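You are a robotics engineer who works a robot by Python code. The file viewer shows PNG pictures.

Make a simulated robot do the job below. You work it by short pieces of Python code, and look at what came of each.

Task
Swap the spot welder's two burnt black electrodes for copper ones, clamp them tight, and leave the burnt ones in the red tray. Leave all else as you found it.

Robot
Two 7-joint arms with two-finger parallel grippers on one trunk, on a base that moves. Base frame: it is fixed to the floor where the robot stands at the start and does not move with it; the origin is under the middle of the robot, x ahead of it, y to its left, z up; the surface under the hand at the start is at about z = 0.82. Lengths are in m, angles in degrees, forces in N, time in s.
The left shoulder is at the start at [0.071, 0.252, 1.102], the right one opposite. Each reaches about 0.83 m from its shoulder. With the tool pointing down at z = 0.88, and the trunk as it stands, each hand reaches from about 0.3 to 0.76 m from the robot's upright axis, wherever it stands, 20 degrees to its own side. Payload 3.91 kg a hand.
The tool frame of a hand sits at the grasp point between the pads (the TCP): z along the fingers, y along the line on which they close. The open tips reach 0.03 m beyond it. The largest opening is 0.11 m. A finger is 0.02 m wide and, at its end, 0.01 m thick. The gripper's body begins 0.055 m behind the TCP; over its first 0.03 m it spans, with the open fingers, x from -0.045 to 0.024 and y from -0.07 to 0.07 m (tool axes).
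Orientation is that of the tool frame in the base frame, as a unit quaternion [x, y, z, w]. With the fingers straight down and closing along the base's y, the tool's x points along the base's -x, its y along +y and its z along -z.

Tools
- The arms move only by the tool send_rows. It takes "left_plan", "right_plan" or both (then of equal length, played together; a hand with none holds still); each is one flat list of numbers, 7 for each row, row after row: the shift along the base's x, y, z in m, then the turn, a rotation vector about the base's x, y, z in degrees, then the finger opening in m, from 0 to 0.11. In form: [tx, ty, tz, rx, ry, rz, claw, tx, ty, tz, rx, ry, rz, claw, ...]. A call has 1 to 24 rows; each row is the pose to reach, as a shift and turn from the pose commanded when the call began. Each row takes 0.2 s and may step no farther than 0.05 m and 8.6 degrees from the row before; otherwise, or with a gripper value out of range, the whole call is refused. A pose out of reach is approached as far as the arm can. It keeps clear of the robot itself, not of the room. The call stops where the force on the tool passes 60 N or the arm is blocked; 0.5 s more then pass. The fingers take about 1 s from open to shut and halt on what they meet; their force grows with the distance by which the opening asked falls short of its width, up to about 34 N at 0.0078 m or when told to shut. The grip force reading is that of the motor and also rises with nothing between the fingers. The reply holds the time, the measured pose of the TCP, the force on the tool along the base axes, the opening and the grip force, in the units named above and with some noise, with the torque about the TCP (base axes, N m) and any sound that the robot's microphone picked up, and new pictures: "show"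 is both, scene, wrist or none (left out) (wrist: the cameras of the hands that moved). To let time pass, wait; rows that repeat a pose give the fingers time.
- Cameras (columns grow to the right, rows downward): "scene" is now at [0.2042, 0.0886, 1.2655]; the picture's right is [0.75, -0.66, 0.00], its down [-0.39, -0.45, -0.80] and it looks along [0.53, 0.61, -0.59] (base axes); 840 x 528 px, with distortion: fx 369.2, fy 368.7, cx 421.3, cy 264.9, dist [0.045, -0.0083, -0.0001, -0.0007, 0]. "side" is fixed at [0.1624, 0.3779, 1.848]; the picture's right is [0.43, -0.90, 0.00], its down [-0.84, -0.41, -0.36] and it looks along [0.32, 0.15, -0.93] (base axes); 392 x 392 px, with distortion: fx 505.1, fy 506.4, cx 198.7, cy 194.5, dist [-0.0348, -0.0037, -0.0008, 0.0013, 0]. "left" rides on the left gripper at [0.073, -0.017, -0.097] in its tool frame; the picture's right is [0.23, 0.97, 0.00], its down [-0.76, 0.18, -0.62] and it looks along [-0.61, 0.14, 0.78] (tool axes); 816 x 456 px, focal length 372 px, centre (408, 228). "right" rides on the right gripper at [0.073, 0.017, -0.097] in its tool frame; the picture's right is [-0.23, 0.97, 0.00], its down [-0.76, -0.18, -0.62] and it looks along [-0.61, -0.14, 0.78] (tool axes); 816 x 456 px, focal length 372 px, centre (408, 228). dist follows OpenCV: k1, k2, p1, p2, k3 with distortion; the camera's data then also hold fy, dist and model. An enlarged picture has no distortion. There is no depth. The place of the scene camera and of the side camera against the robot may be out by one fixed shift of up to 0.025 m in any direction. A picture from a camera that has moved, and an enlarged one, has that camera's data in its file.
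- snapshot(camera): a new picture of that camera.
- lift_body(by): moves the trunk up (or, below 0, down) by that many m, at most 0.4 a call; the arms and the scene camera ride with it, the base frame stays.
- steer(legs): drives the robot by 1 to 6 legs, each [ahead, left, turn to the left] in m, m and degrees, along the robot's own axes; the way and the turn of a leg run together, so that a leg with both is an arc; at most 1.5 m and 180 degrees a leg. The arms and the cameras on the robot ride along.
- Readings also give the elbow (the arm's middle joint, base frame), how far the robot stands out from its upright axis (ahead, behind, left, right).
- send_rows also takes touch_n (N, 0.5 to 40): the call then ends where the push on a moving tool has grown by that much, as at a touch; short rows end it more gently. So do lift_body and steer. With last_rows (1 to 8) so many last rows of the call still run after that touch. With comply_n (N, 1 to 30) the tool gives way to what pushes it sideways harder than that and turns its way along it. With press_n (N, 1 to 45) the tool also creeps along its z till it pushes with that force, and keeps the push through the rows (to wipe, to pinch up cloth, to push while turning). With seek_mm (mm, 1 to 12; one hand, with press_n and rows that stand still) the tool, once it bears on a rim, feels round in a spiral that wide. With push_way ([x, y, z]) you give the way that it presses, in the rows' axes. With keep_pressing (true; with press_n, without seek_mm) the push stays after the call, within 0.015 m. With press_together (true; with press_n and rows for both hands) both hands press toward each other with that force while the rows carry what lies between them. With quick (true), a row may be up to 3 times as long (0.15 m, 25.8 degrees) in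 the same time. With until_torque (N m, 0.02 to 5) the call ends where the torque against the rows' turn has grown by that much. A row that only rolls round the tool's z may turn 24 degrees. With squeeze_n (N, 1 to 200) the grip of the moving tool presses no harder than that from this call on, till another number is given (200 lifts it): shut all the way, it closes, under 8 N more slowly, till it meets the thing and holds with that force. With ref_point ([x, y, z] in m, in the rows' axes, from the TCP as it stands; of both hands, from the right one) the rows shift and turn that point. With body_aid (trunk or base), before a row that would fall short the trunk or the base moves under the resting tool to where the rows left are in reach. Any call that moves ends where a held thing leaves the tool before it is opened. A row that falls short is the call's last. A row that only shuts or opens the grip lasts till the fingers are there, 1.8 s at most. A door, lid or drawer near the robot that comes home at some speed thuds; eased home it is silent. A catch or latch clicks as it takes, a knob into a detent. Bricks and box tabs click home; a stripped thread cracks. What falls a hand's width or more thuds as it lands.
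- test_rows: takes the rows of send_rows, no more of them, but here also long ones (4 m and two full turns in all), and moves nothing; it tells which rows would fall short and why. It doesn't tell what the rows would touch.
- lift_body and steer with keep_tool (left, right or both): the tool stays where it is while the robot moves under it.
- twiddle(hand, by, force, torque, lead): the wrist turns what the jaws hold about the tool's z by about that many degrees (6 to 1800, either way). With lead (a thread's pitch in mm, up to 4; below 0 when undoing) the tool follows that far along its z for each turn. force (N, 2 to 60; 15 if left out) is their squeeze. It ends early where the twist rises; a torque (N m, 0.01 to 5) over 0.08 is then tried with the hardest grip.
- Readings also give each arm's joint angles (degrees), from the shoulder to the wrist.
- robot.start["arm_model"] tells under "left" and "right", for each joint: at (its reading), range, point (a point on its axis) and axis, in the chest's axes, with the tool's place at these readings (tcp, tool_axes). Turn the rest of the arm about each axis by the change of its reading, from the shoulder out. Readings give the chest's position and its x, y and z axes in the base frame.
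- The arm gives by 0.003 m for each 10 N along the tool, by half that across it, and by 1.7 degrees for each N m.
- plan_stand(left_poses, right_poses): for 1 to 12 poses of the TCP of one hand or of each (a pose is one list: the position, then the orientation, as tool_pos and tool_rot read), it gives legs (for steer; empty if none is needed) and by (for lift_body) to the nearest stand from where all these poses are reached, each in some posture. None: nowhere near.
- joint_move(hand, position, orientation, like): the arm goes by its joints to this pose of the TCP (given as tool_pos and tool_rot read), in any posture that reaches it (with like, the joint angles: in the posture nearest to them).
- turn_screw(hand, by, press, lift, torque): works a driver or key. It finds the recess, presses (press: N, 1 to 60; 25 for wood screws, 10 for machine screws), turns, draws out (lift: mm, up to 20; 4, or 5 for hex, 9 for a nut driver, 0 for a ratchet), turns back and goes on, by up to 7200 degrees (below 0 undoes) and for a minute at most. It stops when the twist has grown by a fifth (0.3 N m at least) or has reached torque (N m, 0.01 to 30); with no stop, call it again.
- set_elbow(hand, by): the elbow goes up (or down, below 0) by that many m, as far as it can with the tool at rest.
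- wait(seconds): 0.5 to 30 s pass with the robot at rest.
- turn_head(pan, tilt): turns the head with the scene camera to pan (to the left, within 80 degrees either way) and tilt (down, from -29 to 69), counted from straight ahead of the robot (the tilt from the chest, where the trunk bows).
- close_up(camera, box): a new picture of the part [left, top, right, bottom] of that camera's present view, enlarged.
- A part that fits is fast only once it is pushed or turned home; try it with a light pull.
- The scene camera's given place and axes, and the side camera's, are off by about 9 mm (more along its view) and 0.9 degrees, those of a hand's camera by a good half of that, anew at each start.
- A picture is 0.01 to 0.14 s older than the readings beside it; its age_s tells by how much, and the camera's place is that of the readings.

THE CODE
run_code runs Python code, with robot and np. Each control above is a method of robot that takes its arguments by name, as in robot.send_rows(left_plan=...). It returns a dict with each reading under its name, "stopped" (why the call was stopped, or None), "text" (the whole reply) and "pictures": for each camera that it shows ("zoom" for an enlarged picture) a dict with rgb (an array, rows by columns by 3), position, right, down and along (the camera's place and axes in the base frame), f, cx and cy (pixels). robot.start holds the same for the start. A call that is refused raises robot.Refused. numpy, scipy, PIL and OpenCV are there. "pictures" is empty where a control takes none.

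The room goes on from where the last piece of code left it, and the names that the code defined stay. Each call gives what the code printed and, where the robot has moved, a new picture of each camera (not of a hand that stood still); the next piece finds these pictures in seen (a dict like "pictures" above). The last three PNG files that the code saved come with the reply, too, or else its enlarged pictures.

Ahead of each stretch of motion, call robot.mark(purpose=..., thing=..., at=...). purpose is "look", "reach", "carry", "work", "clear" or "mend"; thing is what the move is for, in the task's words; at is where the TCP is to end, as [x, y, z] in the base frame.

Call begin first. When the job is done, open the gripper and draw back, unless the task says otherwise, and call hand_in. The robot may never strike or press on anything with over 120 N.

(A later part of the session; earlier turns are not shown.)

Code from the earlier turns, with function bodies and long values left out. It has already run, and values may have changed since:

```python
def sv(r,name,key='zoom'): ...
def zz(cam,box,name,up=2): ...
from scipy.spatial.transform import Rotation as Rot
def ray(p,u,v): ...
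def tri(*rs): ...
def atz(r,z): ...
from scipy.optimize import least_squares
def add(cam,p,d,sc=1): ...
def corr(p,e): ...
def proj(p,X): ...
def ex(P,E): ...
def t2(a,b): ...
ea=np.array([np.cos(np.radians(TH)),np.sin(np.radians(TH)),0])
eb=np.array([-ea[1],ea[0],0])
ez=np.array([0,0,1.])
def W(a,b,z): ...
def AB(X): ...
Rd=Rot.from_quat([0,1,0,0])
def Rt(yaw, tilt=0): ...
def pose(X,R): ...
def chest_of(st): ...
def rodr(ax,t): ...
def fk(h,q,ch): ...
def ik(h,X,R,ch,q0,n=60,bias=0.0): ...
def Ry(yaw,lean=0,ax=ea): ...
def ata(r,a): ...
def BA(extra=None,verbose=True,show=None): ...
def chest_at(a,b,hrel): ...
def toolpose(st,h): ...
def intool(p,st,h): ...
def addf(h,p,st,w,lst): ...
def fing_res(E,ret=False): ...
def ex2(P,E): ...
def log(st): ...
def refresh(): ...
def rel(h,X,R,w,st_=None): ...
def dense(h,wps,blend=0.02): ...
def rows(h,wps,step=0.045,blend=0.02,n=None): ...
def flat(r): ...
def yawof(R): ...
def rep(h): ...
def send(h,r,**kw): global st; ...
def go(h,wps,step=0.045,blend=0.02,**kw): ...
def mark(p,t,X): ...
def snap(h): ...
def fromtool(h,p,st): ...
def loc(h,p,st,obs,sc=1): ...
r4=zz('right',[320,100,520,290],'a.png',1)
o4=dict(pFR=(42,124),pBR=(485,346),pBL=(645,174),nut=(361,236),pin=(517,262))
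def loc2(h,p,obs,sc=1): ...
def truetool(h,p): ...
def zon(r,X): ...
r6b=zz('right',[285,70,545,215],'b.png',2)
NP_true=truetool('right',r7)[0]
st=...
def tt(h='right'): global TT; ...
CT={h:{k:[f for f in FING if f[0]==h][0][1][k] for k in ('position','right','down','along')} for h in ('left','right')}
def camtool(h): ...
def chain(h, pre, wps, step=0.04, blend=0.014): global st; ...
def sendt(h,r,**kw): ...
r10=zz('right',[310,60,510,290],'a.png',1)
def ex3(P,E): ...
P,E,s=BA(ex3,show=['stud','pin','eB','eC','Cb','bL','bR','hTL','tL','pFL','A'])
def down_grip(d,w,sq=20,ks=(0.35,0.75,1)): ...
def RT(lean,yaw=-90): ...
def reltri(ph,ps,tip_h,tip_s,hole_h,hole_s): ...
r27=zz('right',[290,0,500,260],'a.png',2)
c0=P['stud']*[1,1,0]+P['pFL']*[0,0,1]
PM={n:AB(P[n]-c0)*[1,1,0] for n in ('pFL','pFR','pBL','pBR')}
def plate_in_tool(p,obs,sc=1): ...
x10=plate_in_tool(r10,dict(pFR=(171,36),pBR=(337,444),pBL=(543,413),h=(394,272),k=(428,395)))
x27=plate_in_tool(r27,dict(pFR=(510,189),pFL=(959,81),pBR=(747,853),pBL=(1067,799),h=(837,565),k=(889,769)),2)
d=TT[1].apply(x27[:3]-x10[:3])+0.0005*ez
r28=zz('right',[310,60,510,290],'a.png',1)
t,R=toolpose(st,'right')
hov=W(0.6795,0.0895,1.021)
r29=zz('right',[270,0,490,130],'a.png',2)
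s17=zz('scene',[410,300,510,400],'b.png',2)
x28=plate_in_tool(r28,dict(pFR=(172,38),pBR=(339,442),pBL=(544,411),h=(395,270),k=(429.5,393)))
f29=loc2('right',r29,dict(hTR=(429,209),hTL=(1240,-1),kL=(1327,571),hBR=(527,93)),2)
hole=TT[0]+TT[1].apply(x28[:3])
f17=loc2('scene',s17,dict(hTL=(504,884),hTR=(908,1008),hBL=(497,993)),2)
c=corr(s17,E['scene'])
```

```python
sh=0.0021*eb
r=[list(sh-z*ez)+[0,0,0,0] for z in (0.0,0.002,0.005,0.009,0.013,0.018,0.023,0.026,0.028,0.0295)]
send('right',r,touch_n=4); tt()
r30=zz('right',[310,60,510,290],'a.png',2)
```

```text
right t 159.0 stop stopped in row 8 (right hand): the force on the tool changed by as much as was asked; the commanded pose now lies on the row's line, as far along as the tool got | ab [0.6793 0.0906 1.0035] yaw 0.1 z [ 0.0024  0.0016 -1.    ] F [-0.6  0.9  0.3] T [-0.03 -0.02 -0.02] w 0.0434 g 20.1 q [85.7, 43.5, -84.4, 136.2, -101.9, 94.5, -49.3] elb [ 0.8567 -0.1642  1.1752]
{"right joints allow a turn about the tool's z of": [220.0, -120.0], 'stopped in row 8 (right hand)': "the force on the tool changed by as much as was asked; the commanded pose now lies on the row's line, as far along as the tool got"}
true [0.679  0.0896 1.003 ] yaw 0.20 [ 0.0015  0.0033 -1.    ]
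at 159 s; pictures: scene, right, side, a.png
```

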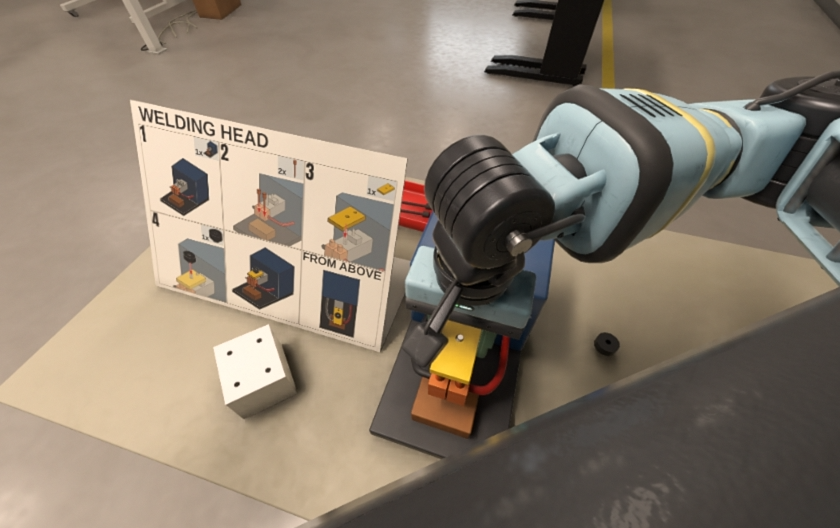

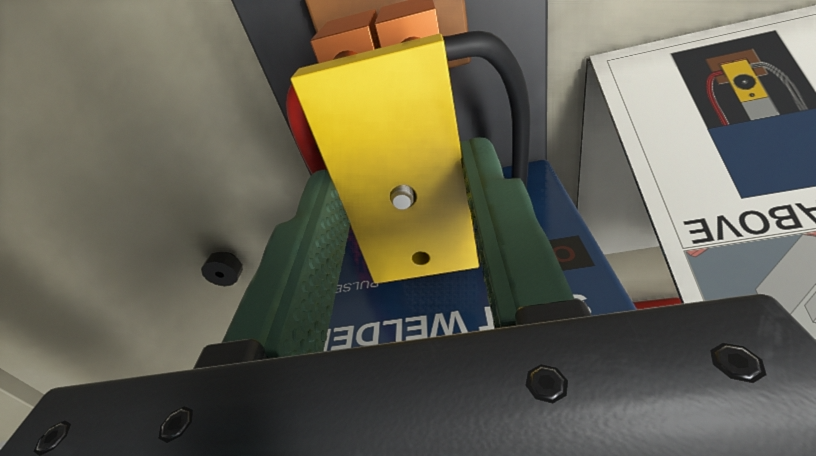

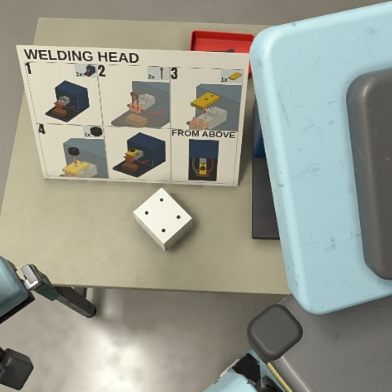

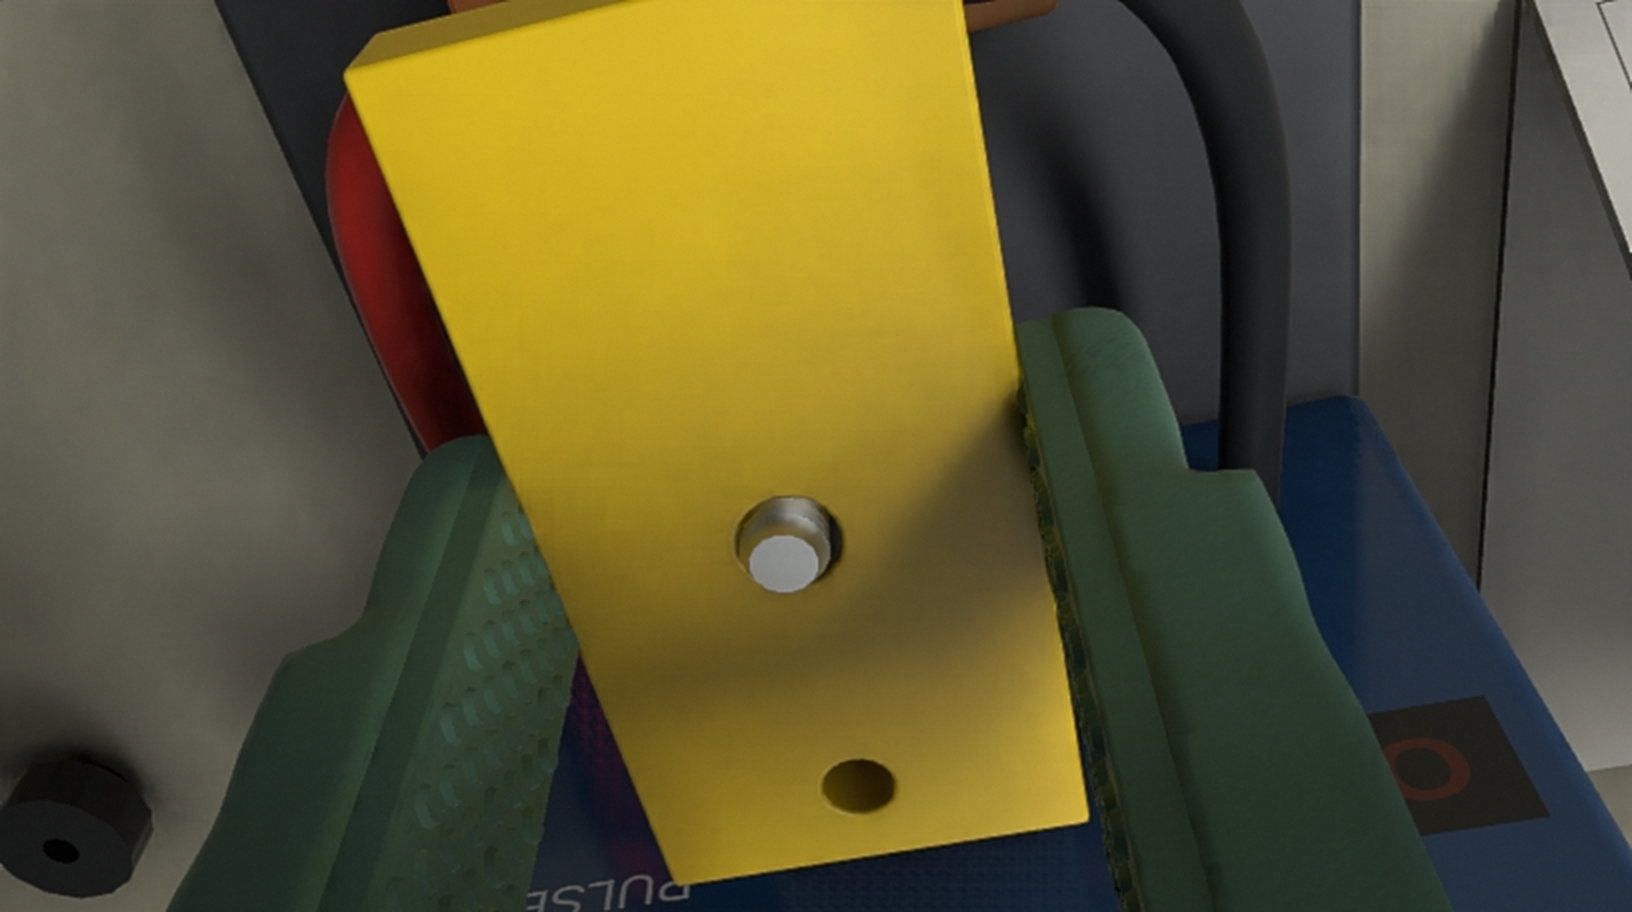

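```python
sh=-0.0005*eb
r=[list(sh-z*ez)+[0,0,-0.3,0] for z in (0.001,0.003,0.005,0.007,0.009,0.011,0.0125,0.014,0.015)]
send('right',r,touch_n=6); tt()
r31=zz('right',[310,60,510,290],'a.png',2)
s18=zz('scene',[410,300,510,400],'b.png',1)
```

```text
right t 161.0 stop None | ab [0.68   0.0901 0.9892] yaw -0.4 z [ 0.0004  0.002  -1.    ] F [ 1.3 -0.7  2.9] T [0.   0.11 0.02] w 0.0434 g 20.0 q [84.1, 43.8, -85.6, 135.7, -104.4, 93.5, -49.5] elb [ 0.8605 -0.1677  1.1683]
{"right joints allow a turn about the tool's z of": [230.0, -120.0]}
true [0.68   0.0896 0.9893] yaw -0.25 [-0.      0.0022 -1.    ]
at 161 s; pictures: scene, right, side, a.png, b.png
```

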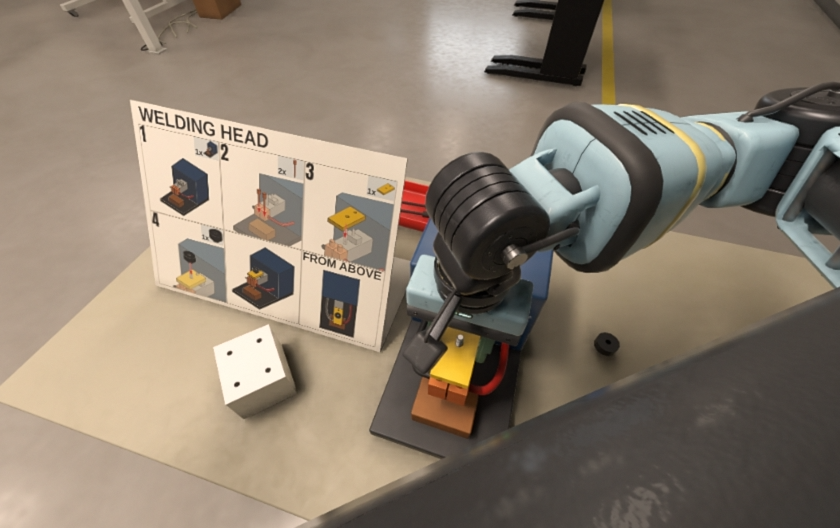

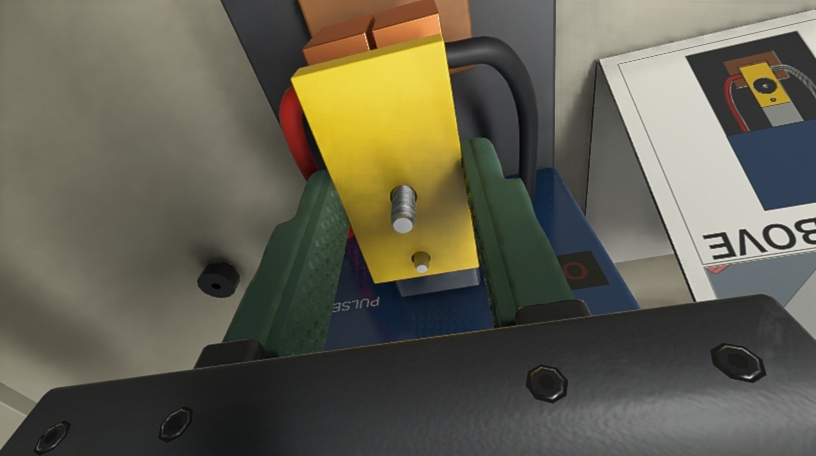

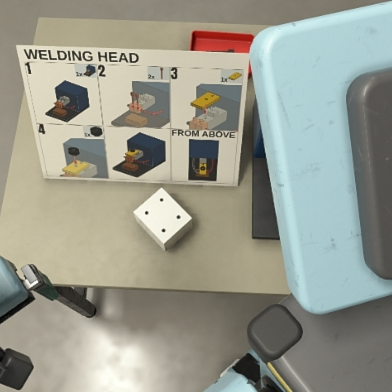

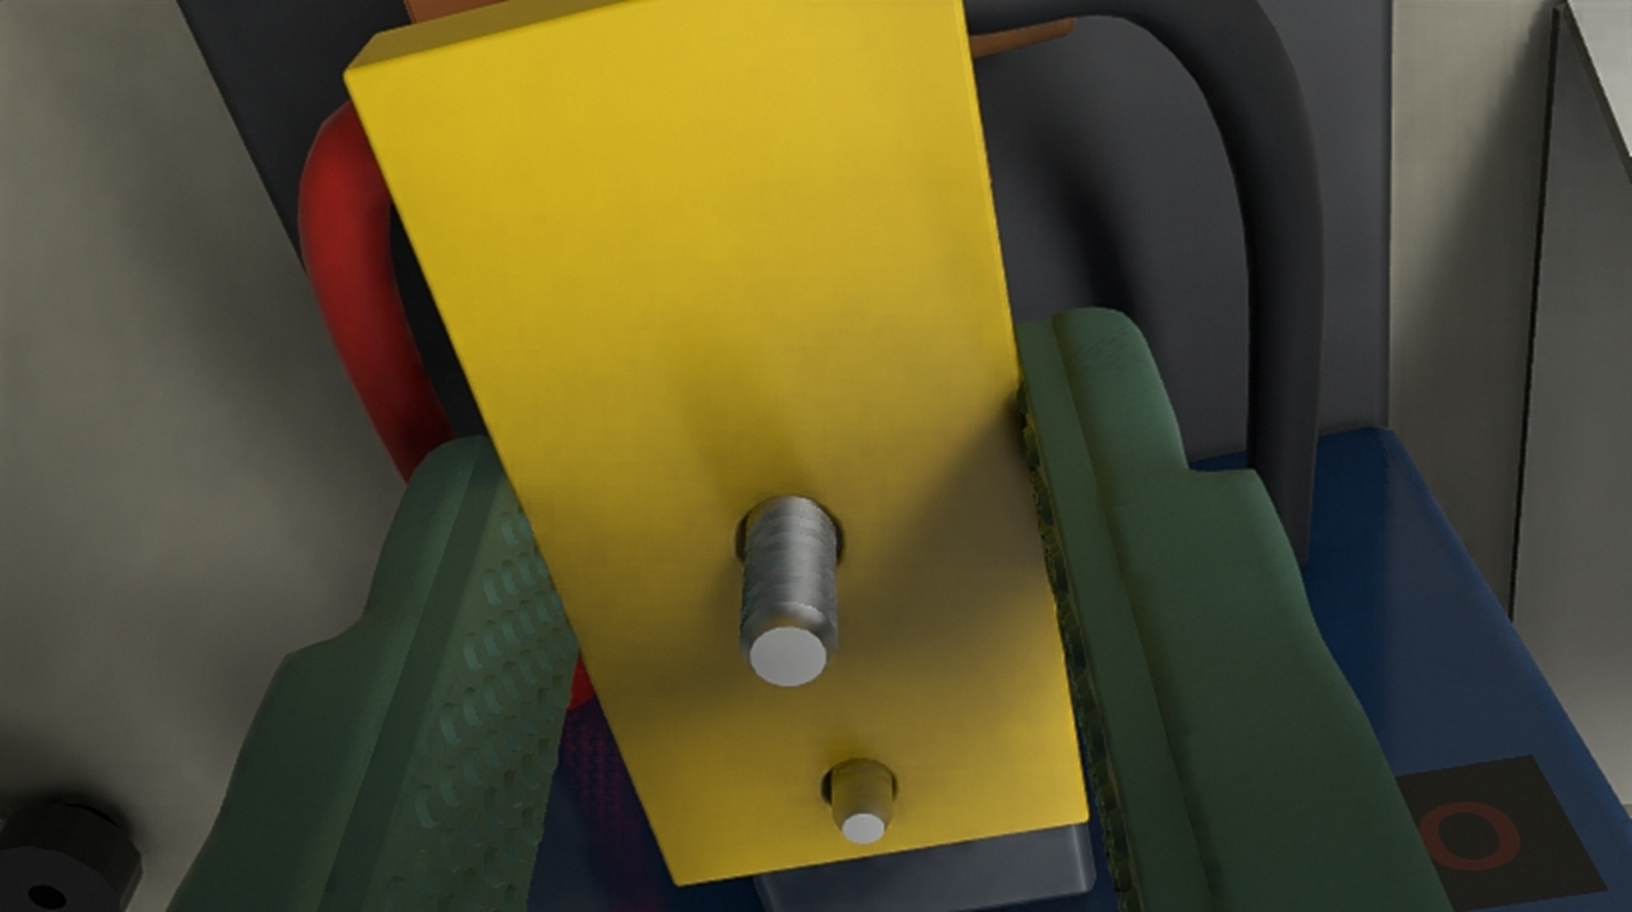

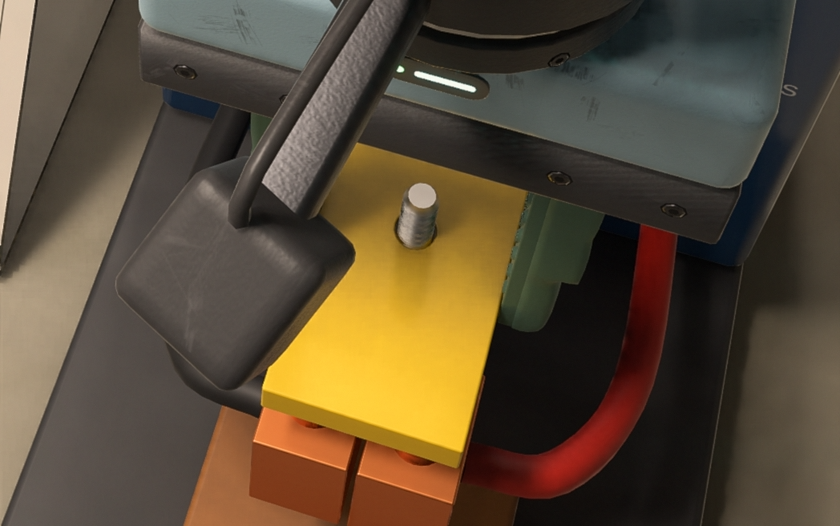

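```python
t,R=toolpose(st,'right')
mark('clear','yellow clamp plate',t)
send('right',[[0,0,0,0,0,0,0.055]])
t,R=toolpose(st,'right')
mark('reach','clamp nut',NP_true)
go('right',[(t+0.07*ez,R,0.055),(W(0.775,-0.005,1.07),Ry(0),0.048),(W(0.821,-0.122,1.045),Ry(0),0.046),(NP_true+0.028*ez,Ry(0),0.046)],step=0.044,blend=0.014)
tt(); r32=zz('right',[320,100,520,290],'a.png',1)
```

```text
right t 161.6 stop None | ab [0.6806 0.0893 0.9878] yaw -0.4 z [-0.0016  0.0024 -1.    ] F [0.6 0.5 0.3] T [ 0.02  0.   -0.02] w 0.055 g 0.1 q [83.9, 43.9, -85.6, 135.6, -104.5, 93.4, -49.6] elb [ 0.8552 -0.1628  1.1684]
{'left_mean force': [0.34, -0.23, -0.25], 'right_mean force': [0.56, -0.2, 0.85], "right joints allow a turn about the tool's z of": [230.0, -120.0]}
right t 164.6 stop None | ab [ 0.82   -0.1263  0.8889] yaw 0.3 z [ 0.0043  0.0012 -1.    ] F [-0.5 -0.2 -0.9] T [ 0.01  0.03 -0.01] w 0.0454 g 0.1 q [64.7, 88.2, -87.3, 128.3, -114.0, 64.6, -95.2] elb [ 0.7677 -0.3945  1.2221]
{"right joints allow a turn about the tool's z of": [260.0, -70.0]}
true [ 0.8185 -0.1266  0.888 ] yaw 0.22 [ 0.0045  0.003  -1.    ]
at 165 s; pictures: scene, right, side, a.png
```

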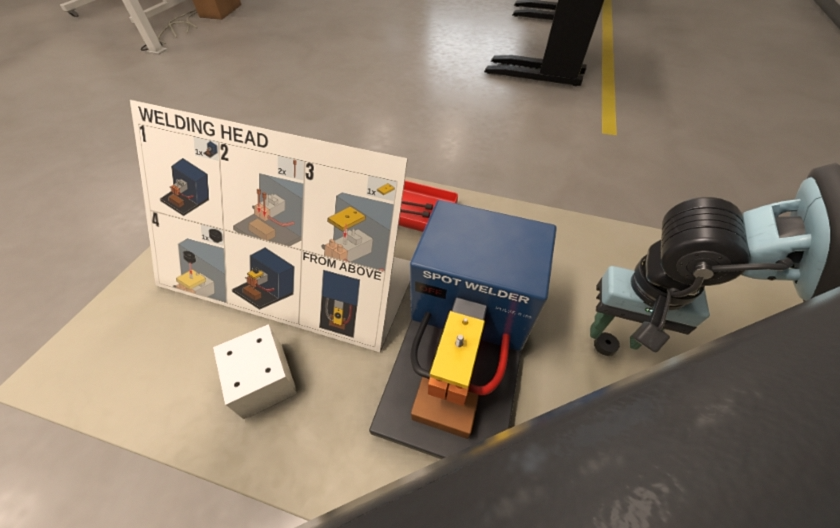

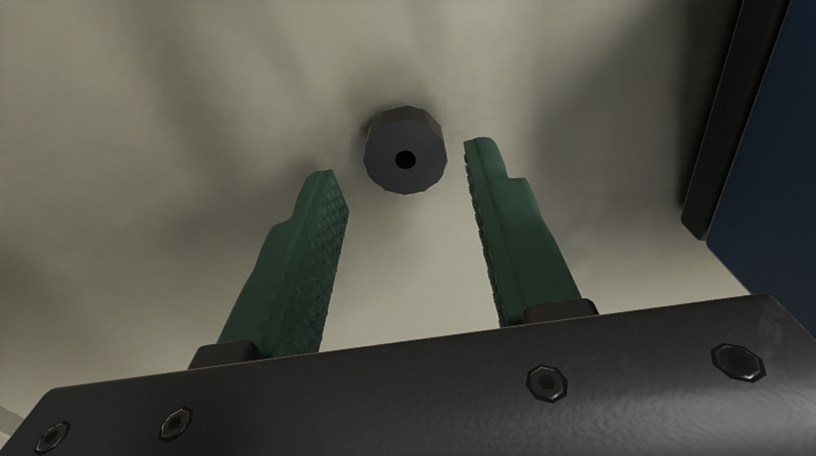

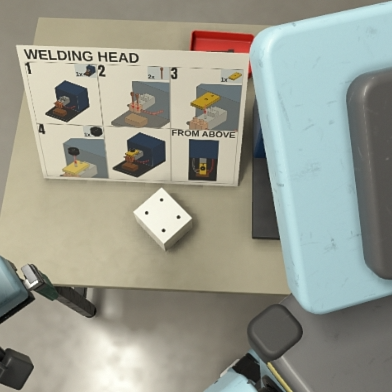

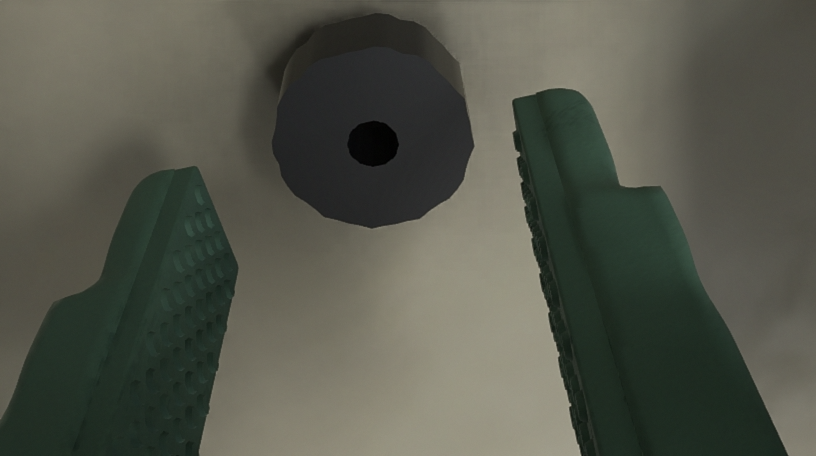

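```python
def nut_in_tool(p,u,v,wpx,Dn=None):
    c=corr(dict(p,**CT['right']),E['right']); o,dv=ray(c,u,v)
    return o+dv*(c['f']*(Dn or DN)/wpx)/(dv@c['along'])
f4=loc2('right',r4,o4); t4,R4=truetool('right',r4); n4=R4.inv().apply(P['nut']+f4-t4)
c=corr(dict(r4,**CT['right']),E['right']); DN=241*((n4-c['position'])@c['along'])/c['f']; print(n4,DN)
n32=nut_in_tool(r32,373,143.5,202); print(n32,AB(TT[0]+TT[1].apply(n32)))
Xn=atz(ray(corr(r32,E['right']),373,143.5),0.8465); print(AB(Xn))
Xn=(Xn+TT[0]+TT[1].apply(n32))/2
d=Xn-(TT[0]+TT[1].apply([0,-0.0003,0.0125])); print(AB(d))
assert np.linalg.norm(d[:2])<0.005 and -0.033<d[2]<-0.023
down_grip(d,0.044,sq=20)
r33=zz('right',[320,100,520,290],'a.png',1)
```

```text
loc2 offset ab [-0.0007 -0.0005 -0.0006] rot [ 0.018  -0.0371 -0.0291] res 0.7
[-0.0005 -0.0006  0.0124] 0.03397903922136914
[-0.0022  0.0003  0.0424] [ 0.8209 -0.1262  0.8456]
[ 0.8205 -0.1261  0.8465]
[ 0.0021  0.0007 -0.0294]
right t 166.6 stop None | ab [ 0.8222 -0.1254  0.859 ] yaw 0.2 z [ 0.0082  0.0004 -1.    ] F [ 0.1 -0.7  0.1] T [-0.02 -0.    0.01] w 0.0321 g 20.3 q [62.0, 85.2, -88.7, 124.6, -117.1, 61.4, -94.5] elb [ 0.7756 -0.3868  1.2062]
{"right joints allow a turn about the tool's z of": [260.0, -70.0]}
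true [ 0.8226 -0.1256  0.8581] yaw 0.27 [ 0.0061 -0.0002 -1.    ]
at 167 s; pictures: scene, right, side, a.png
```

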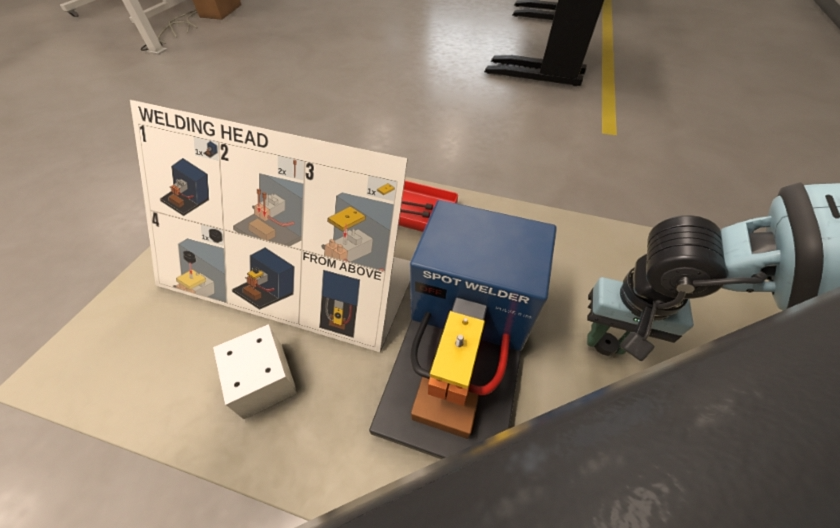

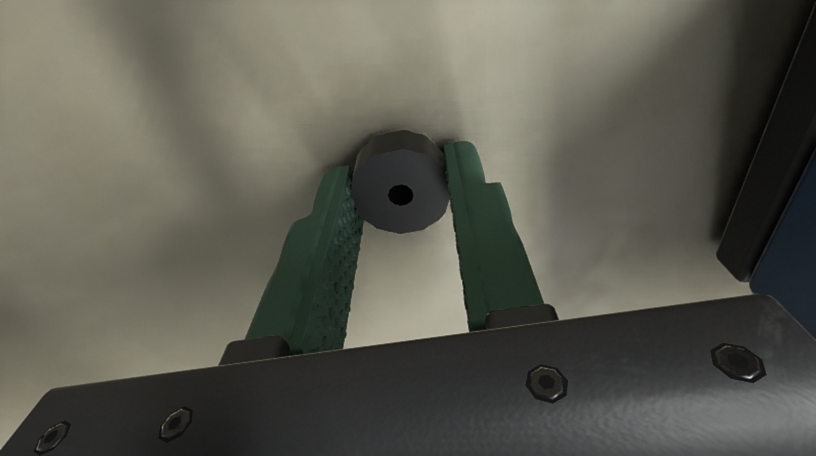

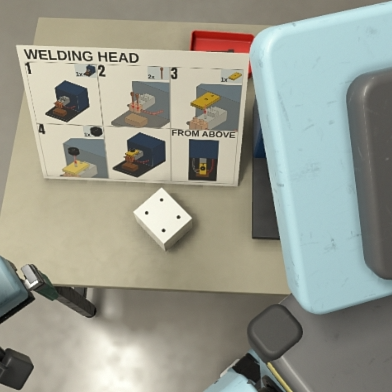

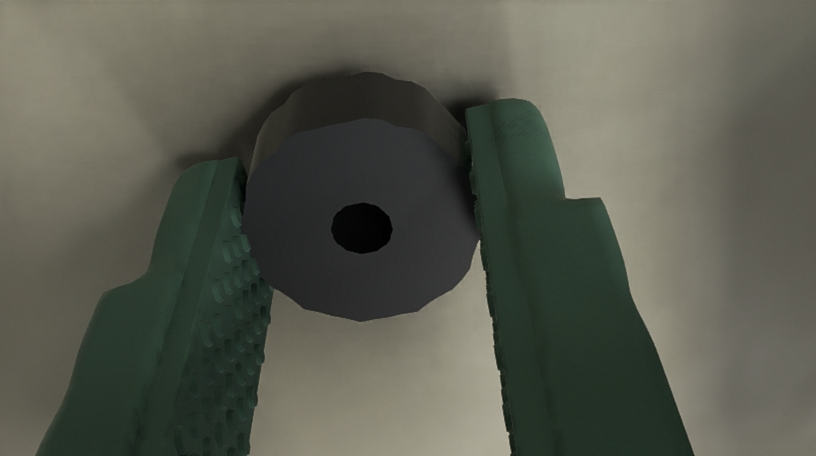

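```python
n33=nut_in_tool(r33,362,228,243.5); print(n33)
t,R=toolpose(st,'right')
hov=W(0.6834,0.0906,1.030)
mark('carry','clamp nut',W(0.6834,0.0896,1.012))
go('right',[(t+0.19*ez,Ry(0),0),(W(0.80,-0.055,1.08),Ry(0),0),(W(0.765,0.01,1.08),Ry(0),0),(hov+0.035*ez,Ry(0),0),(hov,Ry(0),0)],step=0.042,blend=0.012)
tt(); r34=zz('right',[290,0,500,260],'a.png',2)
s19=zz('scene',[410,300,510,400],'b.png',2)
```

```text
[ 0.001  -0.0001  0.0121]
right t 169.9 stop None | ab [0.6829 0.0908 1.0307] yaw -0.0 z [ 0.0004  0.002  -1.    ] F [ 0.5 -0.2  0. ] T [-0.02  0.01  0.  ] w 0.032 g 19.8 q [86.7, 43.6, -79.5, 136.4, -97.3, 97.8, -49.2] elb [ 0.8612 -0.1645  1.1823]
{"right joints allow a turn about the tool's z of": [220.0, -120.0]}
true [0.6839 0.0907 1.0297] yaw -0.08 [-0.0003  0.001  -1.    ]
at 170 s; pictures: scene, right, side, a.png, b.png
```

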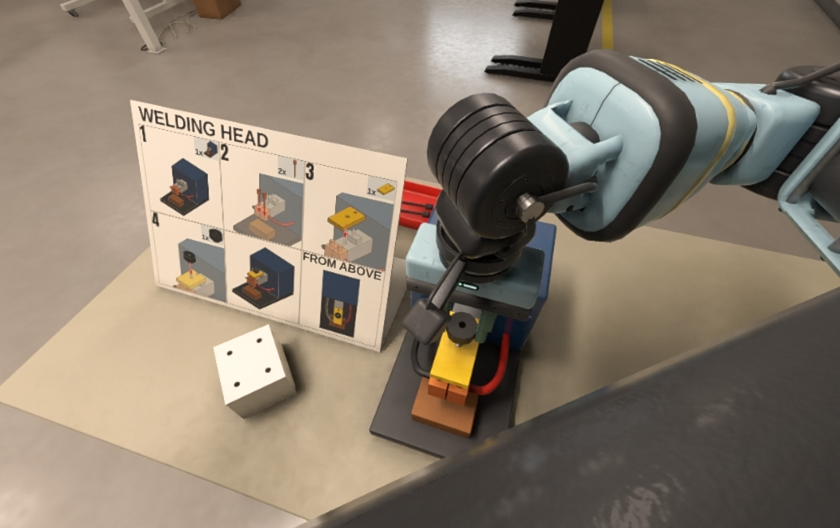

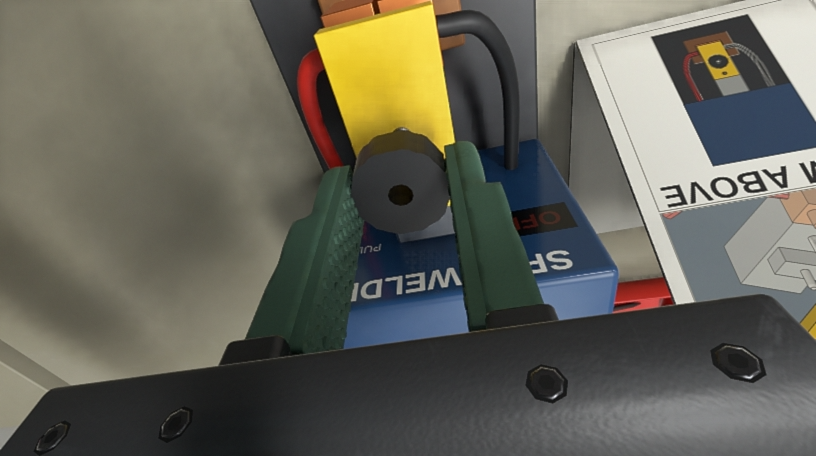

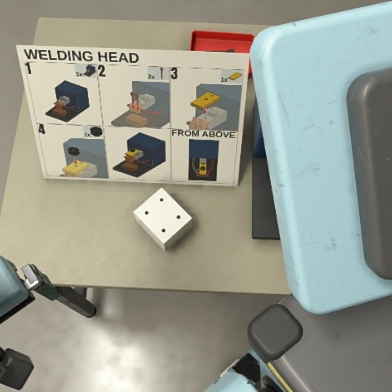

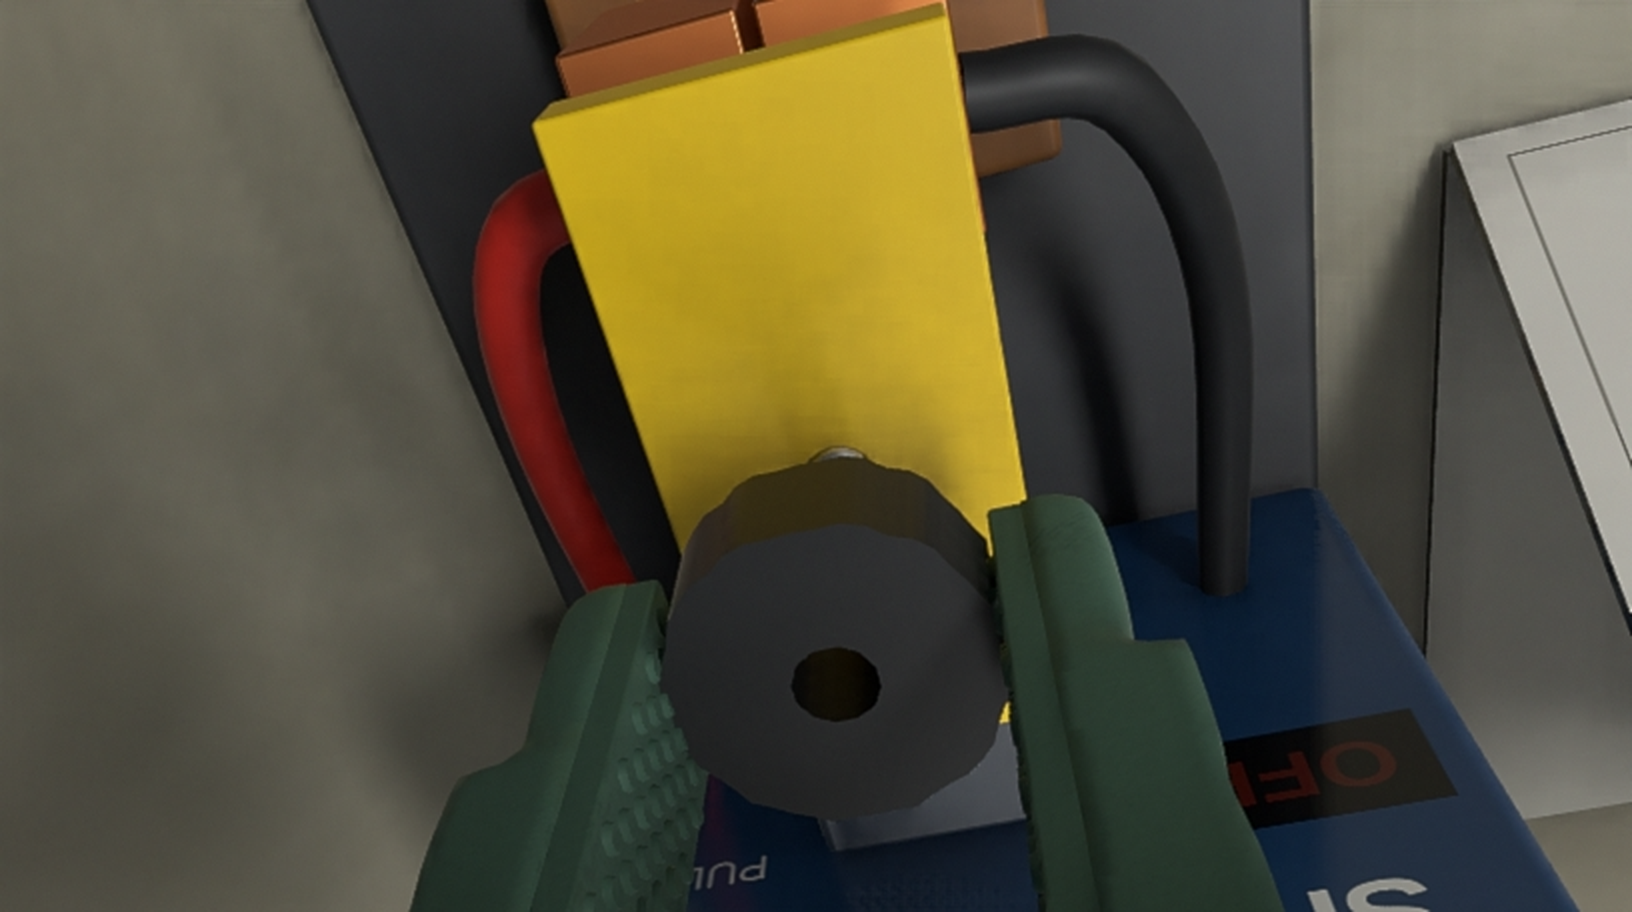

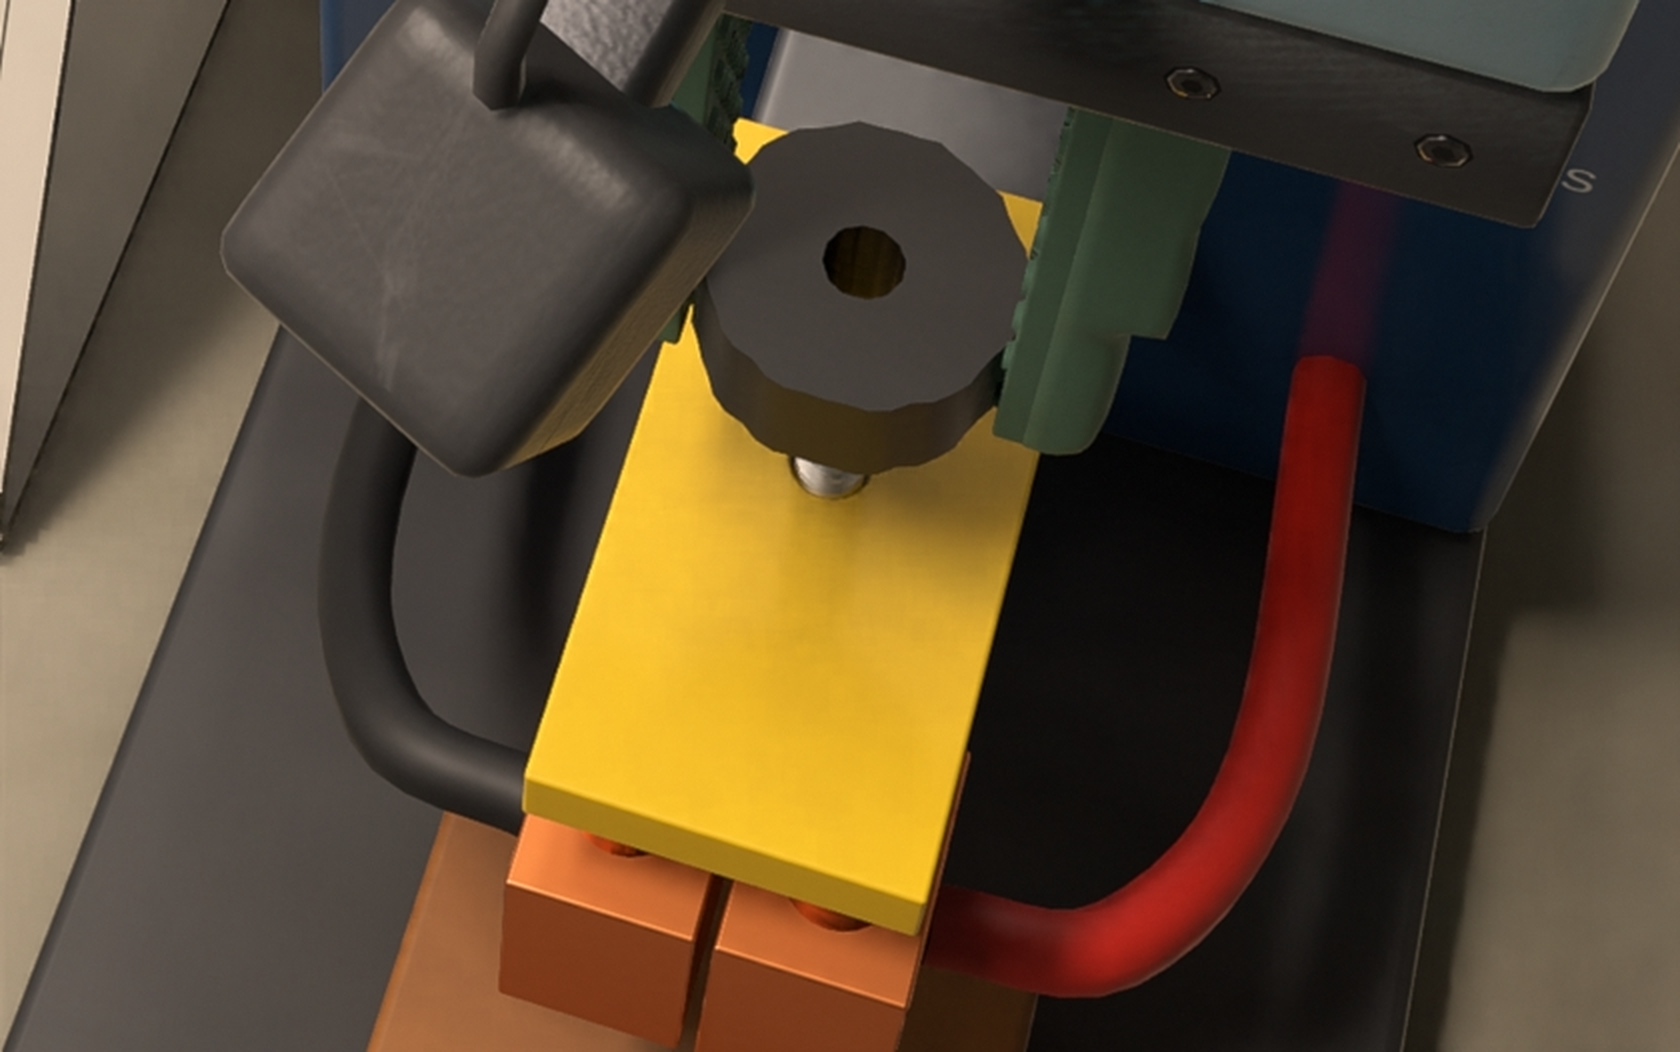

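```python
f34=loc2('right',r34,dict(pFR=(533,124),pFL=(946,15),hTR=(557,58)),2)
nX=TT[0]+TT[1].apply(n33); print('hand: need',AB(P['stud']+f34-nX))
f19s=loc2('scene',s19,dict(hTL=(505,883),hTR=(909,1007),hBL=(498,992)),2)
print('scene: need',AB(P['stud']+f19s-atz(ray(corr(s19,E['scene']),864/2,262/2),nX[2]-f34[2]+f19s[2])))
o1,d1_=ray(corr(r34,E['right']),836/2,684/2); o2,d2_=ray(corr(s19,E['scene']),864/2,262/2)
# height of the nut from its size in the scene camera
print(AB(nX-f34), AB(tri((o1-f34,d1_),(o2-f19s,d2_))[0]))
```

```text
loc2 offset ab [0.0003 0.0004 0.0001] rot [-0.0272 -0.0189 -0.0106] res 0.8
hand: need [ 0.0002 -0.0004 -0.0283]
loc2 offset ab [-0.0015 -0.0002  0.0028] rot [-0.0118  0.0226  0.0397] res 0.9
scene: need [ 0.0005 -0.0005 -0.0283]
[0.6826 0.0902 1.0175] [0.6821 0.0903 1.018 ]
at 170 s; pictures: none, as the robot has not moved
```

```python
sh=0.0002*ea-0.0003*eb
r=[list(sh-z*ez)+[0,0,0,0] for z in (0.003,0.0055,0.0075,0.0095,0.0115,0.0135,0.015,0.0165,0.018,0.019)]
send('right',r,touch_n=5); tt()
r35=zz('right',[290,0,500,260],'a.png',1)
s20=zz('scene',[410,300,510,400],'b.png',1)
```

```text
right t 171.5 stop stopped in row 6 (right hand): the force on the tool changed by as much as was asked; the commanded pose now lies on the row's line, as far along as the tool got | ab [0.683  0.0901 1.0215] yaw -0.0 z [ 0.0004  0.002  -1.    ] F [ 0.7 -1.2 -0.5] T [0.01 0.02 0.01] w 0.032 g 20.1 q [85.7, 43.7, -80.2, 136.1, -98.9, 97.3, -49.7] elb [ 0.8569 -0.1644  1.1786]
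{"right joints allow a turn about the tool's z of": [220.0, -120.0], 'stopped in row 6 (right hand)': "the force on the tool changed by as much as was asked; the commanded pose now lies on the row's line, as far along as the tool got"}
true [0.684  0.0905 1.0218] yaw -0.14 [-0.0009  0.0013 -1.    ]
at 172 s; pictures: scene, right, side, a.png, b.png
```

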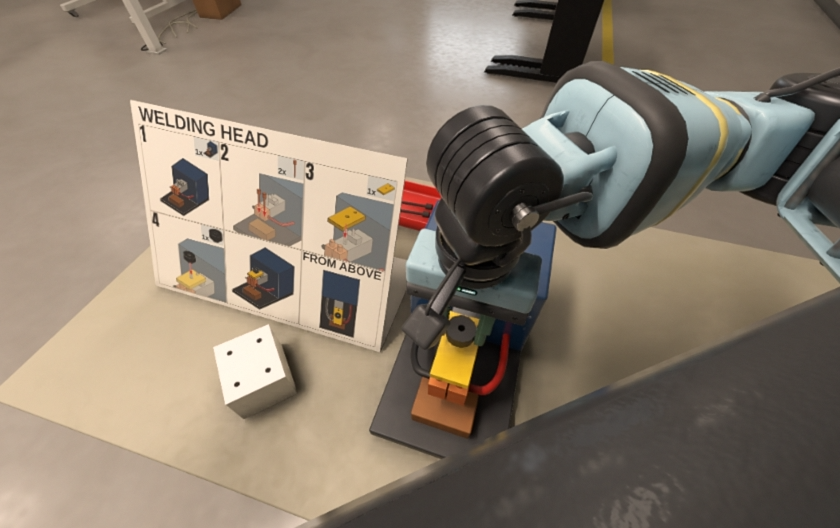

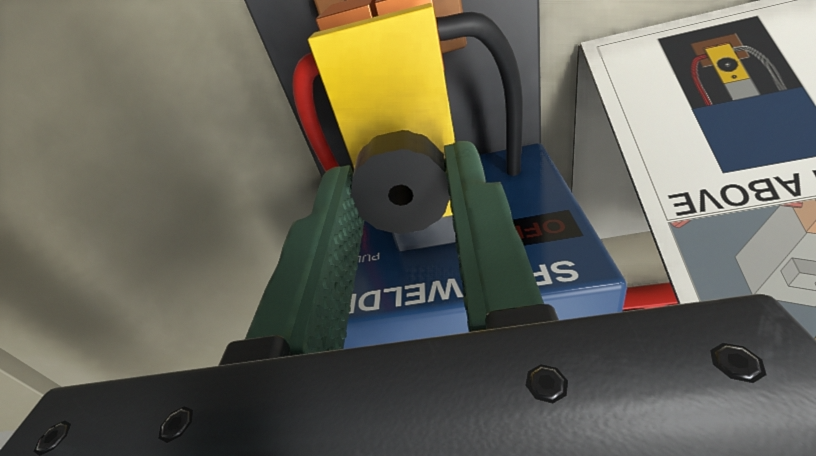

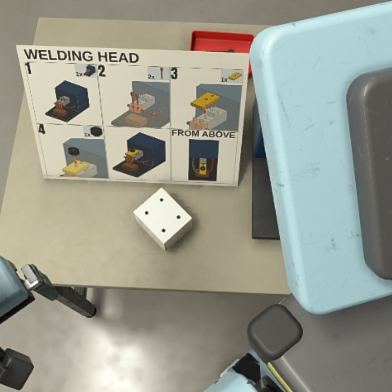

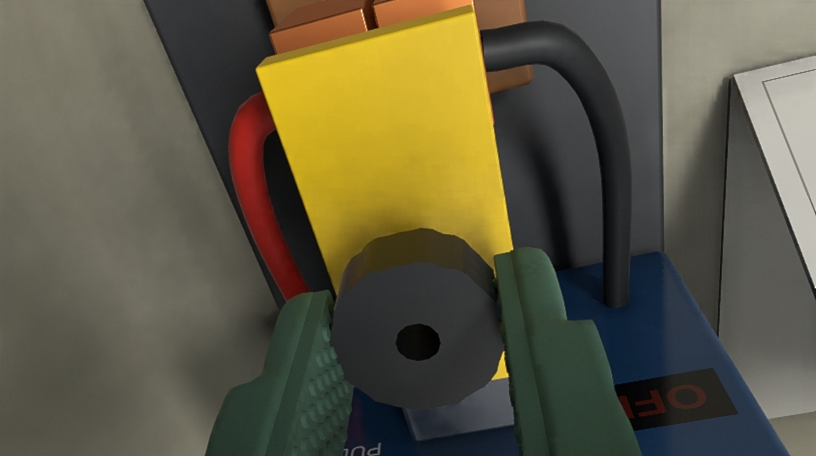

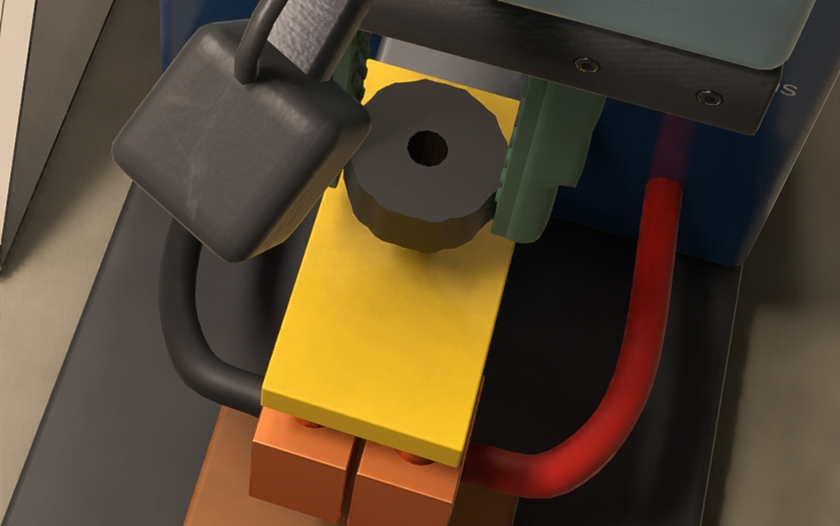

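```python
f35=loc2('right',r35,dict(pFR=(256,69),pFL=(474,13),hTR=(271,35)))
nX=TT[0]+TT[1].apply(n33); print('hand: need',AB(P['stud']+f35-nX))
f20=loc2('scene',s20,dict(hTL=(505,883),hTR=(909,1007),hBL=(498,992)),2)
print('scene: need',AB(P['stud']+f20-atz(ray(corr(s20,E['scene']),427.5,148),nX[2]-f35[2]+f20[2])))
print(AB(nX-f35))
f6=loc2('right',r6b,dict(pBR=(82,157),pFR=(1520,216),pBL=(170,781),pin=(264,544),hTR=(1480,79)),2)
print('when it came off',AB(zon(ray(corr(r6b,E['right']),732/2,792/2),P['stud']+f6)-f6),'start',AB(P['nut']))
```

```text
loc2 offset ab [0.0001 0.0001 0.0006] rot [ 0.0032 -0.0406 -0.0509] res 1.3
hand: need [-0.0001 -0.0005 -0.02  ]
loc2 offset ab [-0.0014 -0.0004  0.0028] rot [-0.0102  0.0226  0.039 ] res 0.9
scene: need [-0.     -0.0007 -0.02  ]
[0.6829 0.0903 1.0092]
loc2 offset ab [ 0.0001 -0.0006  0.0003] rot [-0.0314 -0.0384  0.0189] res 1.1
when it came off [0.6823 0.0898 1.0056] start [0.6827 0.0898 0.995 ]
at 172 s; pictures: none, as the robot has not moved
```

```python
sh=-0.0006*eb
r=[list(sh-z*ez)+[0,0,0,0] for z in (0.0,0.001,0.002,0.003,0.004,0.005,0.006,0.007,0.008,0.009,0.010,0.011)]
send('right',r,touch_n=7); tt()
r36=zz('right',[290,0,500,260],'a.png',1)
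s21=zz('scene',[410,300,510,400],'b.png',1)
```

```text
right t 174.8 stop stopped in row 12 (right hand): the force on the tool changed by as much as was asked; the commanded pose now lies on the row's line, as far along as the tool got | ab [0.6833 0.0893 1.0125] yaw -0.1 z [-0.0008 -0.0039 -1.    ] F [-2.2 -4.3 -0.2] T [-0.03 -0.07  0.  ] w 0.032 g 20.1 q [84.6, 43.7, -81.1, 135.8, -100.5, 96.8, -50.0] elb [ 0.856  -0.1633  1.1735]
{"right joints allow a turn about the tool's z of": [220.0, -120.0], 'stopped in row 12 (right hand)': "the force on the tool changed by as much as was asked; the commanded pose now lies on the row's line, as far along as the tool got"}
true [0.6845 0.09   1.0116] yaw -0.09 [ 0.0001 -0.0032 -1.    ]
at 175 s; pictures: scene, right, side, a.png, b.png
```

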